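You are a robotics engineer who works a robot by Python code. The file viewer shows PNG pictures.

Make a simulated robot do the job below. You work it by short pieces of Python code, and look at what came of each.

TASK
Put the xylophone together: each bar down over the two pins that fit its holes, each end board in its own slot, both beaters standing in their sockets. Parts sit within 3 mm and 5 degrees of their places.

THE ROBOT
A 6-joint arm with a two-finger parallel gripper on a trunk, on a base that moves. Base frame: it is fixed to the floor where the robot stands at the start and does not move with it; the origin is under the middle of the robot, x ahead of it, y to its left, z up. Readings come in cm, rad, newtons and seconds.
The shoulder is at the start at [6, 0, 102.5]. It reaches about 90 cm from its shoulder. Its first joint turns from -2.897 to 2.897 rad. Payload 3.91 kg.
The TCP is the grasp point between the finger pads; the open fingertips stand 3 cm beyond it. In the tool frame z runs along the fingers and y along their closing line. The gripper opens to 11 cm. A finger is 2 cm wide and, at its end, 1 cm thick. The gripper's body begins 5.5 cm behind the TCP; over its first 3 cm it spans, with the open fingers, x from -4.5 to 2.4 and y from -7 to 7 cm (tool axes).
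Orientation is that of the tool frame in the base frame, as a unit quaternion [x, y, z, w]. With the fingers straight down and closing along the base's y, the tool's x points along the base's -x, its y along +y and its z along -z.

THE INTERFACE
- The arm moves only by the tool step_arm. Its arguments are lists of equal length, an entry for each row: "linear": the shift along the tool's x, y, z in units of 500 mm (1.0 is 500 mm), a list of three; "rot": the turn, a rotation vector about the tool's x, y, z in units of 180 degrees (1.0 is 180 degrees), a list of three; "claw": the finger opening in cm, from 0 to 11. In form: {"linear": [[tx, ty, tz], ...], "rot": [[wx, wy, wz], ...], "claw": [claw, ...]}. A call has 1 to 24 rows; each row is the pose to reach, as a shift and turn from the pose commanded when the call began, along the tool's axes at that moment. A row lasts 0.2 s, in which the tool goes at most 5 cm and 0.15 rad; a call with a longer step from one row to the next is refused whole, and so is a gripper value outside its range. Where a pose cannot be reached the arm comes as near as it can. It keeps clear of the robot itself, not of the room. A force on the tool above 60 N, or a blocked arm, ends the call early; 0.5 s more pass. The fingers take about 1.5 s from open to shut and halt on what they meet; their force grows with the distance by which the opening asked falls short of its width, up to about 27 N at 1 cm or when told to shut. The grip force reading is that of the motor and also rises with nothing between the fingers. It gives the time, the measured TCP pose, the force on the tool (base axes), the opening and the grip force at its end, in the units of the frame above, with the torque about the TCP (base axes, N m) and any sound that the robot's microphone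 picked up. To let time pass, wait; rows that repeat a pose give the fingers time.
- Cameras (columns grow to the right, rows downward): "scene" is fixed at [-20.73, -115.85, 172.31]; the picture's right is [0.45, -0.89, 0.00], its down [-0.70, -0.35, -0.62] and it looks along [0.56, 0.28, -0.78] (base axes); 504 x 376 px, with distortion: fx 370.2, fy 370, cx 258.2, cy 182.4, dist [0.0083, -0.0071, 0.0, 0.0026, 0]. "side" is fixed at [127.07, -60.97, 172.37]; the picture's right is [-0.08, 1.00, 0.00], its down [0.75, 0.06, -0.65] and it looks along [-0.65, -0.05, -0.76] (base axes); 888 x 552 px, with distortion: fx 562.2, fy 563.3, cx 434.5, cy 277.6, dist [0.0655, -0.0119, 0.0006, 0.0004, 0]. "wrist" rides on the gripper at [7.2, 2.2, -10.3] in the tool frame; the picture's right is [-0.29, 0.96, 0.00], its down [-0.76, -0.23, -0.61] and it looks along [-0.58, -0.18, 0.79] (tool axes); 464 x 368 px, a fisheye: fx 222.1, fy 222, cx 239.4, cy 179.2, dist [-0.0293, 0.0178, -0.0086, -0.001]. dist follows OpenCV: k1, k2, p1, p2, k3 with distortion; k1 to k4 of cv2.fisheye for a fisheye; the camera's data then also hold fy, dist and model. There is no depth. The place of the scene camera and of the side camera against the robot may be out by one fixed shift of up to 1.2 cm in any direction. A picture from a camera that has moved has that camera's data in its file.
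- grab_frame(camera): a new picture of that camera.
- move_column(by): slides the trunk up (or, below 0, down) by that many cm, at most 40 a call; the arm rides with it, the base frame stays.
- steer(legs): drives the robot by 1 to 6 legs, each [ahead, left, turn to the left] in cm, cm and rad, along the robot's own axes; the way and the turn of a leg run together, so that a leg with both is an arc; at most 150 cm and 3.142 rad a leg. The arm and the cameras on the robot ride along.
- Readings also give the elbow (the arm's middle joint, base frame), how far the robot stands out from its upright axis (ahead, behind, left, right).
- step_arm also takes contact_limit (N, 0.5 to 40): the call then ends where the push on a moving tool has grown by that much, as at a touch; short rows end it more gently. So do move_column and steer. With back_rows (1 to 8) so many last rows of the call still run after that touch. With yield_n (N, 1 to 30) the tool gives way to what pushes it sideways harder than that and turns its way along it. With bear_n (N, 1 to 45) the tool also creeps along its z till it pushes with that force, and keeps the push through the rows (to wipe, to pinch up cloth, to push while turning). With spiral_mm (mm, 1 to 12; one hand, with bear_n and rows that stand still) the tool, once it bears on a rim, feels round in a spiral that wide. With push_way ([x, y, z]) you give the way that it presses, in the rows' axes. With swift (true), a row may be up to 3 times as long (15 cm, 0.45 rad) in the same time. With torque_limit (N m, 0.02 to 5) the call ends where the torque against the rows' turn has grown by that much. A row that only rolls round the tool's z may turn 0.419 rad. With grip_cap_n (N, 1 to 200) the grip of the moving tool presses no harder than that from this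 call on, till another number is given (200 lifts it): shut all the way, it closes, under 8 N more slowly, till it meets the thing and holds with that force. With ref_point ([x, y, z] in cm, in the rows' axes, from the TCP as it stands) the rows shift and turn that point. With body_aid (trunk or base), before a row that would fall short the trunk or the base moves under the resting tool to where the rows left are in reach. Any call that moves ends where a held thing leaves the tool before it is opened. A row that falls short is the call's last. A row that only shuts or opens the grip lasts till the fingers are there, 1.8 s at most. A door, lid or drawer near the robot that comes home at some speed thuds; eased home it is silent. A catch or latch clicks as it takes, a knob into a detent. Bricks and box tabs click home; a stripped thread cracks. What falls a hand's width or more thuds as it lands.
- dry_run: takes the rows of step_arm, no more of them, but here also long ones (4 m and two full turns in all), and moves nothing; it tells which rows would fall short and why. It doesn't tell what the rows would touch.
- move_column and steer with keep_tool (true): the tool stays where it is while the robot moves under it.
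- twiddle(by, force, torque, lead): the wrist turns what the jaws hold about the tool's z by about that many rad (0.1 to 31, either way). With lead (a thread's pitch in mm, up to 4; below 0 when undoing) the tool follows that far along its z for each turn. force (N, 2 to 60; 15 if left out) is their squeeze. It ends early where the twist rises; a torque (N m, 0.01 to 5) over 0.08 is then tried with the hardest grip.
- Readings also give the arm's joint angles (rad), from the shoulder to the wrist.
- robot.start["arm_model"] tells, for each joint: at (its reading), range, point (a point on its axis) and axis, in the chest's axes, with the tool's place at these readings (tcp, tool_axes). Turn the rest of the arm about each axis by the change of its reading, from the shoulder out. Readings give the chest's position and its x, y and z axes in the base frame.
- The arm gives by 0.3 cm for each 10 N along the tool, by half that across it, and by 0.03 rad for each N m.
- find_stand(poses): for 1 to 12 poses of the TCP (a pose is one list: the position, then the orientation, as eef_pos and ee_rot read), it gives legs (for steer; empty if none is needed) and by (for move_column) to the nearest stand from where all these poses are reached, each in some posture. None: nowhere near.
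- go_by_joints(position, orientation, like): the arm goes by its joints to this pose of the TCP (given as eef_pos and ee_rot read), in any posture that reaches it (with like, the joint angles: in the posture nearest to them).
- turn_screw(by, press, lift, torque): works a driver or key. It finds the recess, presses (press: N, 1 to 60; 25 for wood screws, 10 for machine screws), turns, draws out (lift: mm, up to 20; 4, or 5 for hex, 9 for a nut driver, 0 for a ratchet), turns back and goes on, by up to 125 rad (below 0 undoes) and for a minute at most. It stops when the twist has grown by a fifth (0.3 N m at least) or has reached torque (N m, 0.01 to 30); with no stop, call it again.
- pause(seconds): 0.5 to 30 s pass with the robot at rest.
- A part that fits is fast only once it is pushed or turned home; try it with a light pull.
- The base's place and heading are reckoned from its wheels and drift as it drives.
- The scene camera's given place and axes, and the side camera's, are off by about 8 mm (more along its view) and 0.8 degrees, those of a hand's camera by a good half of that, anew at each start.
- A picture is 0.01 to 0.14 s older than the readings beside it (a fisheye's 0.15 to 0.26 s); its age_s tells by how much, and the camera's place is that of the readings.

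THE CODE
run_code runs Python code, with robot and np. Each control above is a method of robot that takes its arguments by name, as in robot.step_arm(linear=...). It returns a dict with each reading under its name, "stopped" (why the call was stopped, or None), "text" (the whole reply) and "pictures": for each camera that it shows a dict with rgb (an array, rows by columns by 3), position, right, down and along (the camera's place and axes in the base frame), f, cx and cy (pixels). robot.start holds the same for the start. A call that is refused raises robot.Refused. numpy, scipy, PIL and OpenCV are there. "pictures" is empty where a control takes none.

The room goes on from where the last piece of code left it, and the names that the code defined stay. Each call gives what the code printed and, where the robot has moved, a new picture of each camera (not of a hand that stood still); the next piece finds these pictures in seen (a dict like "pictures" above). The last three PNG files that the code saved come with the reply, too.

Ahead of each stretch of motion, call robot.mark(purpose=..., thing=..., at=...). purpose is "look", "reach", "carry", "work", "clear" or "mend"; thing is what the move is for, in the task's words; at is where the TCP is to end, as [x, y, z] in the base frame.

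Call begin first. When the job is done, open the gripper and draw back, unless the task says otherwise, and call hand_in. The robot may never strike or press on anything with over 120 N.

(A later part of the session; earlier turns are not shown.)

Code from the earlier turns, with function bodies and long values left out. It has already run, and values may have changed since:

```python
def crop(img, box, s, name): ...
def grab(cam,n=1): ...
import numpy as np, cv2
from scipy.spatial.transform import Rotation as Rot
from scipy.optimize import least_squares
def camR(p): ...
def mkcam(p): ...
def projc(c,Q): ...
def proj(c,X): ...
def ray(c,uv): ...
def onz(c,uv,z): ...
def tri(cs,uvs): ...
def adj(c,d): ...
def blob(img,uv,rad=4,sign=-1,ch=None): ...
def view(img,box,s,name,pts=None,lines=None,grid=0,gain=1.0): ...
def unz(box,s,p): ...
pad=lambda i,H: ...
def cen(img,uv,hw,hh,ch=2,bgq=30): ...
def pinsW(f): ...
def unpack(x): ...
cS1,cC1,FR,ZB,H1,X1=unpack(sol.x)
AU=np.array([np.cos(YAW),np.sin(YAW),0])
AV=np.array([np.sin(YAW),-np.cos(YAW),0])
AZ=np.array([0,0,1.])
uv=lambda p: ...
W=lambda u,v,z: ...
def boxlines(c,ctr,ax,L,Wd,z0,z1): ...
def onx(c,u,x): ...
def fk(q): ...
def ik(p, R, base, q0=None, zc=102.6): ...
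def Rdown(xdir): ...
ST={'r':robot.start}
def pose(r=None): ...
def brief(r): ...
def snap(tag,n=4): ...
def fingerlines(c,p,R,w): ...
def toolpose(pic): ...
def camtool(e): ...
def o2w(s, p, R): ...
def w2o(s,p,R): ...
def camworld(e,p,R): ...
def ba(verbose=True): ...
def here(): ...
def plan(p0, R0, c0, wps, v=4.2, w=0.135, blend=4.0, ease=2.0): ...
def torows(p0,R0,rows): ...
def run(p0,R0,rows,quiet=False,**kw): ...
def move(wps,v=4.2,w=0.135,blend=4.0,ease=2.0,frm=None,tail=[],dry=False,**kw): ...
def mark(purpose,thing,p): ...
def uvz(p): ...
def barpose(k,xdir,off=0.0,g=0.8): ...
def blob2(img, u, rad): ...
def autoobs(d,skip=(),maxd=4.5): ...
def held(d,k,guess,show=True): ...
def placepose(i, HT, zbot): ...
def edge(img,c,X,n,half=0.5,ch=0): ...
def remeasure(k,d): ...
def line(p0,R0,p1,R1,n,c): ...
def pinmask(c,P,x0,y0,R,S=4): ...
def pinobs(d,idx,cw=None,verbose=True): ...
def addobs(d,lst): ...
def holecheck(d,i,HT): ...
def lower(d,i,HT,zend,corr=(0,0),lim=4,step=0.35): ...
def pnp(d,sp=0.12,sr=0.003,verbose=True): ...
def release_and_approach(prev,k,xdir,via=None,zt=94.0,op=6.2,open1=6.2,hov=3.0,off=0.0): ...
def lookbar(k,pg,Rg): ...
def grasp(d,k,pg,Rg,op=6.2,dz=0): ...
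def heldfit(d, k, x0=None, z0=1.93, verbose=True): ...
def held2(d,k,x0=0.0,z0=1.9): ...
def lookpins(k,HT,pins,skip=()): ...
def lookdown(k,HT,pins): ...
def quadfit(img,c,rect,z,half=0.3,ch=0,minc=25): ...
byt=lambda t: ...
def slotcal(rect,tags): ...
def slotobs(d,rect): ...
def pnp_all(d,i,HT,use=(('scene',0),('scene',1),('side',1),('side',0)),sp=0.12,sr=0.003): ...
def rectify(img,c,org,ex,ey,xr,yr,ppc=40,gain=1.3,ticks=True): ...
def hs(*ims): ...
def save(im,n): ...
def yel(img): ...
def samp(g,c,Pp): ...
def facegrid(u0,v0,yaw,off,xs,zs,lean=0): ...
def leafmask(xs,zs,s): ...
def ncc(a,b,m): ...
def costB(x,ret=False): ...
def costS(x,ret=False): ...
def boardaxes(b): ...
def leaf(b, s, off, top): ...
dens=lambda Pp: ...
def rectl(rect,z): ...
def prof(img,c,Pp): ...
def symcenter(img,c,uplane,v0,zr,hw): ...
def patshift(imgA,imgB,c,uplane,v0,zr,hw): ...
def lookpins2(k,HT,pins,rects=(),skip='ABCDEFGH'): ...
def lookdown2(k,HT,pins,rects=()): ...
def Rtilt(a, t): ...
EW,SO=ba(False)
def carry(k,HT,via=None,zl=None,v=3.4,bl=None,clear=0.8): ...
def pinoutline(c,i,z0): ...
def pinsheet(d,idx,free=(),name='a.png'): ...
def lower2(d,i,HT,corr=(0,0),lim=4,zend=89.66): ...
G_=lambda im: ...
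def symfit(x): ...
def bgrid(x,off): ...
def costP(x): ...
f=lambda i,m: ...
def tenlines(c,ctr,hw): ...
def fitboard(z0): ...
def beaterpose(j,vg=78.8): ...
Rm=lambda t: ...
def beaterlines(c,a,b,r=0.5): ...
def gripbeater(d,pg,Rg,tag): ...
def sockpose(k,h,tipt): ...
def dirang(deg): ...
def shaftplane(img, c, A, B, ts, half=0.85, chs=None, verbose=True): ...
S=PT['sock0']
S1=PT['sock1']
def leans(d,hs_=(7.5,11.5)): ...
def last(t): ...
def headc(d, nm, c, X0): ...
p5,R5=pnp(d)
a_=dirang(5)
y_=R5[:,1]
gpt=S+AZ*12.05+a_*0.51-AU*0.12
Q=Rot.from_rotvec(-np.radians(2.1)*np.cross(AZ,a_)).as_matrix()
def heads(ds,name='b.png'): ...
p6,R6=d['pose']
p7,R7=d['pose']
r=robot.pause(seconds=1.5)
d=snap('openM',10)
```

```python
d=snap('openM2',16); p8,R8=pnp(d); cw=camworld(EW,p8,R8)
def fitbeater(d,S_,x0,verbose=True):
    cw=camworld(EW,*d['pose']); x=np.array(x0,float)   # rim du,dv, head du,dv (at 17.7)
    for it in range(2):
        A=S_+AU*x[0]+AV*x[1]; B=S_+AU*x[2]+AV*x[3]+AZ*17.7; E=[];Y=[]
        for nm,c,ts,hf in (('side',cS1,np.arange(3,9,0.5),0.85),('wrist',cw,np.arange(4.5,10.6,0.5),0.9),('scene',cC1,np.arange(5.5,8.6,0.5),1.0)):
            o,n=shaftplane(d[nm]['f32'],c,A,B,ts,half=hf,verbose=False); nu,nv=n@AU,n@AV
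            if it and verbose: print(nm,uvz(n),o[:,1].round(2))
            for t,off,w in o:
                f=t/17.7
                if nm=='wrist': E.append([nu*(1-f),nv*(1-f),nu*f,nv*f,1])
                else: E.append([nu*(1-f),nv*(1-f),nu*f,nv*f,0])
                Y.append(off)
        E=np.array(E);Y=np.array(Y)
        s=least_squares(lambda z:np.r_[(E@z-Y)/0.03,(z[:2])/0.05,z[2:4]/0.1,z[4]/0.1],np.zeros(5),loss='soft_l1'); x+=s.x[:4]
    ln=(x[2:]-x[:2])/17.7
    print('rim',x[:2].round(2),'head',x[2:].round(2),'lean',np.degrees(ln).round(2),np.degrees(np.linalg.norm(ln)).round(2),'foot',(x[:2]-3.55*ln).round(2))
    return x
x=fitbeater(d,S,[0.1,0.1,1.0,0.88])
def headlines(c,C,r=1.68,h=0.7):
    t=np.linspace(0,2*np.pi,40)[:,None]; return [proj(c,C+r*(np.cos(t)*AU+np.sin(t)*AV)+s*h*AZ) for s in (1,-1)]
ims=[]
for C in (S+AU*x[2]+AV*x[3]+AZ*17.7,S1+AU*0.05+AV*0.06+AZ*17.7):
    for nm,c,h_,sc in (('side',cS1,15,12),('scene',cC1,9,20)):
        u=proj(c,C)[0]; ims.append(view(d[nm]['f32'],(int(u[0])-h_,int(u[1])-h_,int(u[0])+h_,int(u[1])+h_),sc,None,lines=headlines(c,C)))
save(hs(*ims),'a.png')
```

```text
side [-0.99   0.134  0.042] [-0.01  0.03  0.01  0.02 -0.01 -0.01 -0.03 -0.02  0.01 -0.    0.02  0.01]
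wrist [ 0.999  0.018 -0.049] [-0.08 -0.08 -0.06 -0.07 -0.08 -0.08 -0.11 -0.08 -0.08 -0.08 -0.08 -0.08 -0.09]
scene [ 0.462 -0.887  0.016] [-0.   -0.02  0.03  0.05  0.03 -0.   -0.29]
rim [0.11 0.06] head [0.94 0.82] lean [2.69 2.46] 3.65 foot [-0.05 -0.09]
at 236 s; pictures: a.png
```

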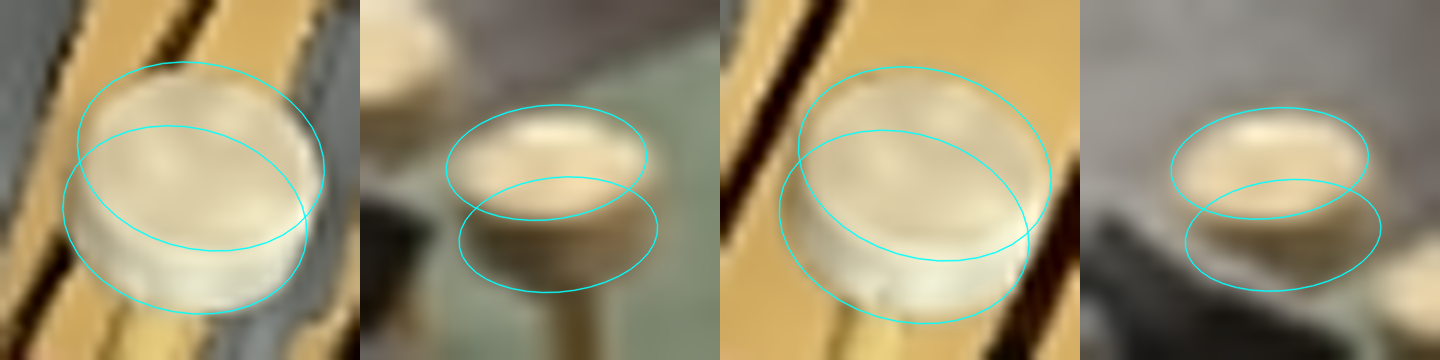

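```python
pe=p8-R8[:,2]*22
mark('clear','beater',pe)
rows=[(p8,R8,4.2)]+plan(p8,R8,4.2,[(p8-R8[:,2]*9,R8,4.4),(pe,R8,8.0)],3.6,0.135,2,2.5)
t=robot.dry_run(**torows(p8,R8,rows))['text']; print(t)
if 'every row is in reach' in t: r=run(p8,R8,rows)
d=snap('final2',12); leans(d)
heads([(last('openM2'),S),(d,S),(d,S1)])
a=last('final')['side']['f32']; b=d['side']['f32']; b=b*(a[400:500,300:500].mean((0,1))/b[400:500,300:500].mean((0,1)))
save(hs(view(b,(400,170,680,390),3,None),view(np.dstack([np.abs(a-b).max(2)*5]*3),(400,170,680,390),3,None)),'c.png')
```

```text
every row is in reach
10 rows
{'stopped': None, 'time': 239.6, 'eef_pos': [47.51, -40.82, 108.48], 'ee_rot': [0.158, 0.902, -0.071, 0.396], 'ft_force': [-0.1, 0.4, 0.1], 'moment': [0.02, 0.01, -0.02], 'grip_width': 7.95, 'gripper_force': 0.1}
['joint angles: [-1.456, 0.878, 0.0, 0.986, -0.871, 1.237, 1.667]', "joints allow a turn about the tool's z of: [1.222, -4.538]"]
sock0 side [-0.981  0.195  0.   ] [-0.2  -0.23 -0.28 -0.3  -0.32 -0.33 -0.34 -0.37]
sock0 wrist [ 1.    -0.011 -0.   ] [0.18 0.2  0.23 0.22 0.27 0.31 0.24 0.26]
sock0 scene [ 0.451 -0.893  0.   ] [-0.03 -0.08  0.05  0.27 -0.09 -0.11 -0.06 -0.09 -0.12]
sock1 side [-0.995  0.101  0.   ] [-0.03 -0.04 -0.02 -0.02 -0.03 -0.04 -0.04 -0.05]
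sock1 wrist [ 0.978 -0.21  -0.   ] [-0.09 -0.06 -0.07 -0.1  -0.09 -0.08 -0.11 -0.1 ]
sock1 scene [ 0.43  -0.903  0.   ] [ 0.02 -0.03 -0.03 -0.01 -0.05 -0.08  0.01  0.02  0.01]
at 240 s; pictures: scene, wrist, side, a.png, b.png, c.png
```

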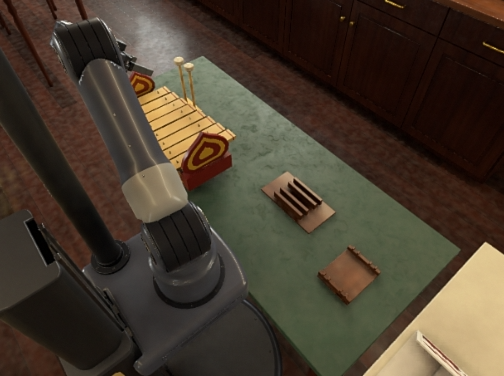

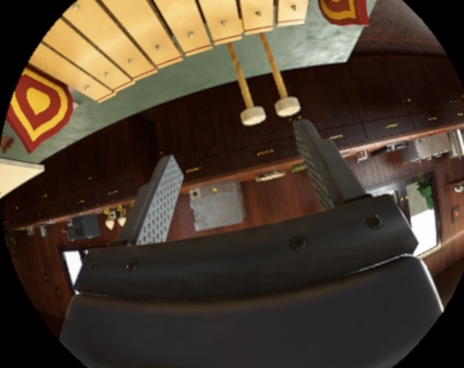

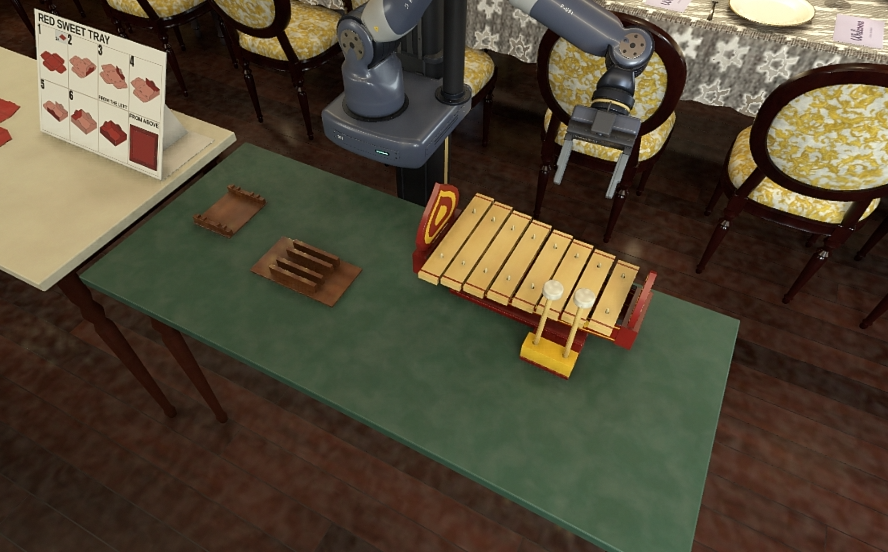

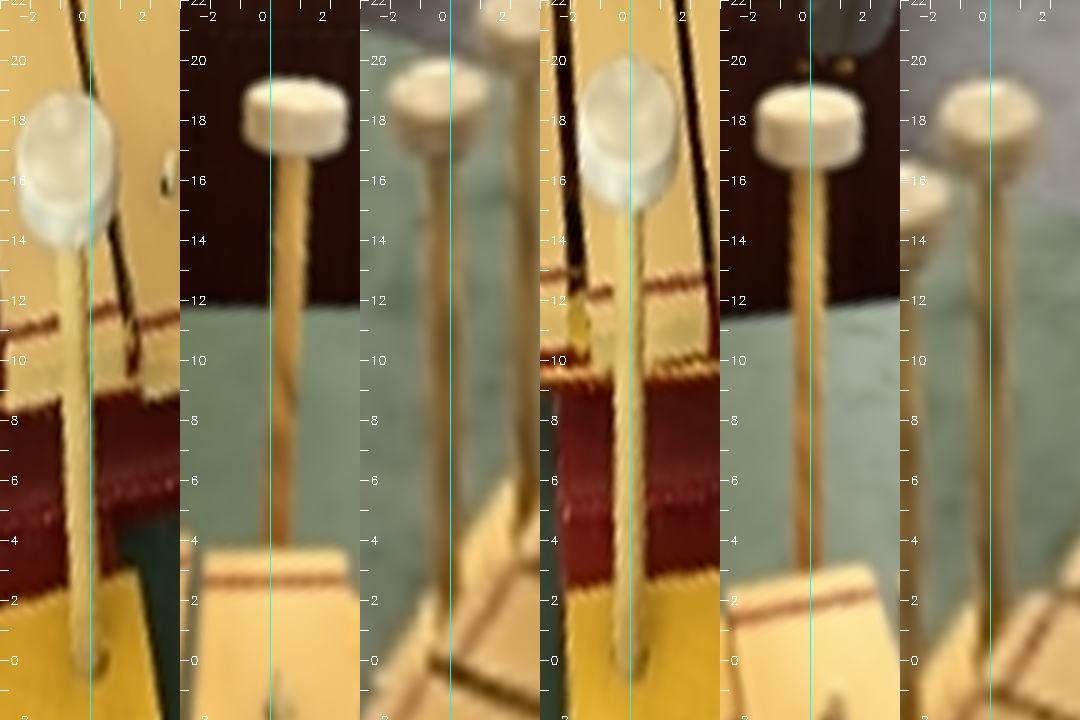

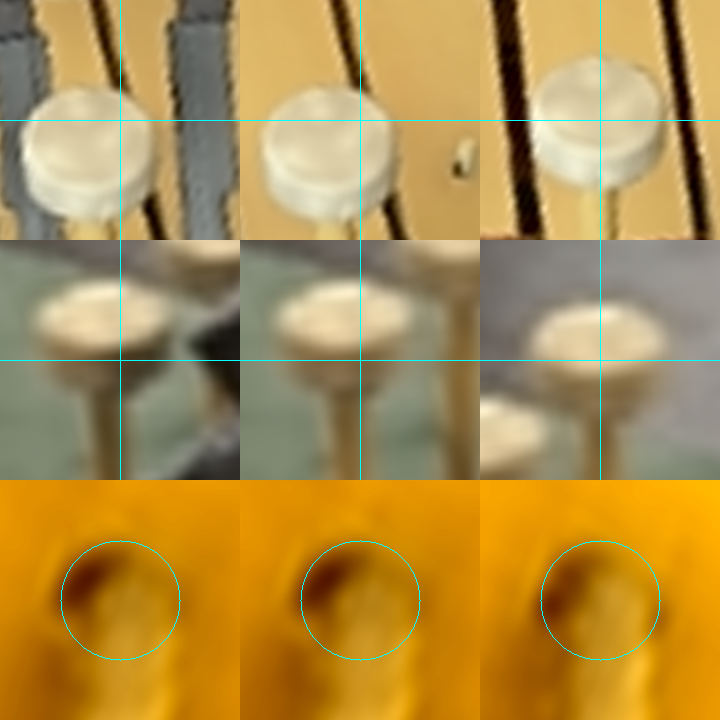

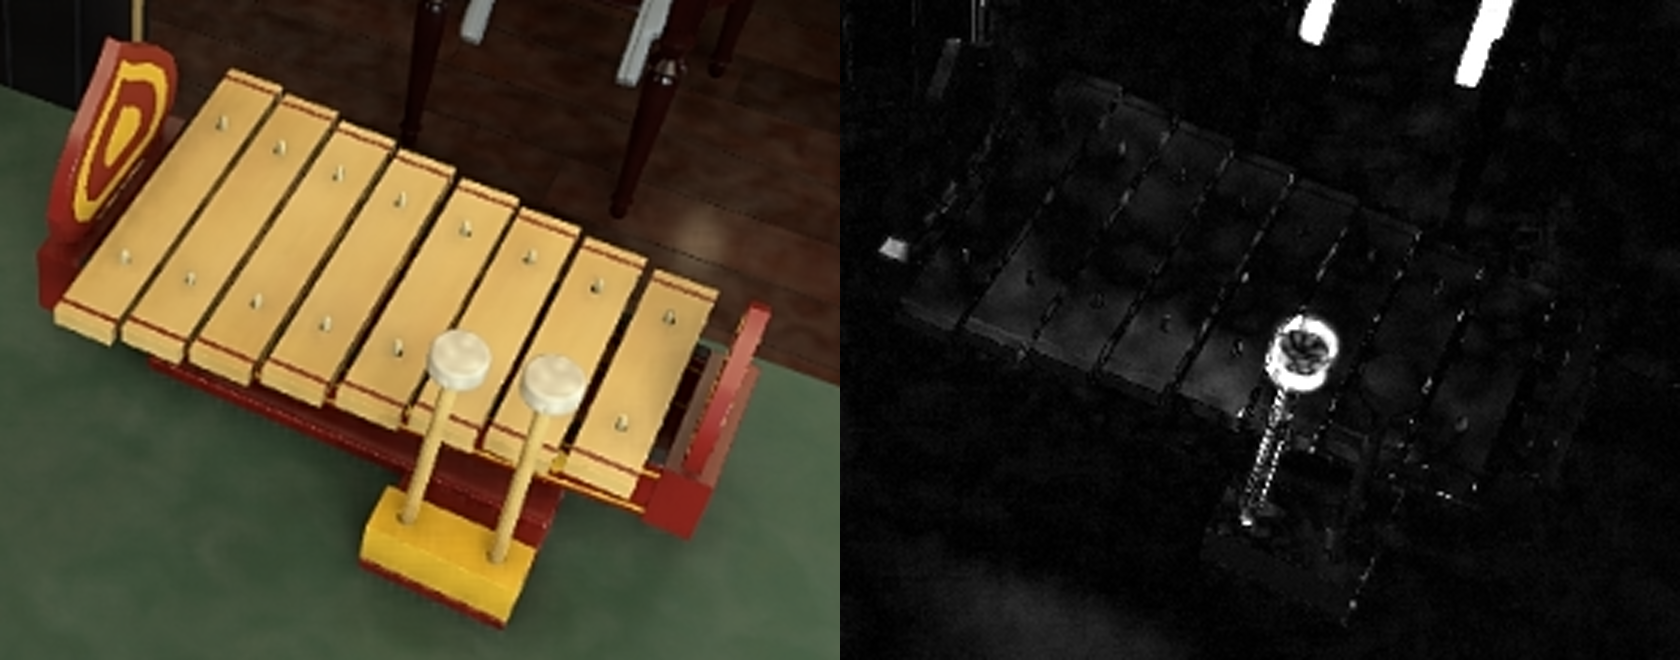

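Request:
hand_in()

```text
Handed in.
```

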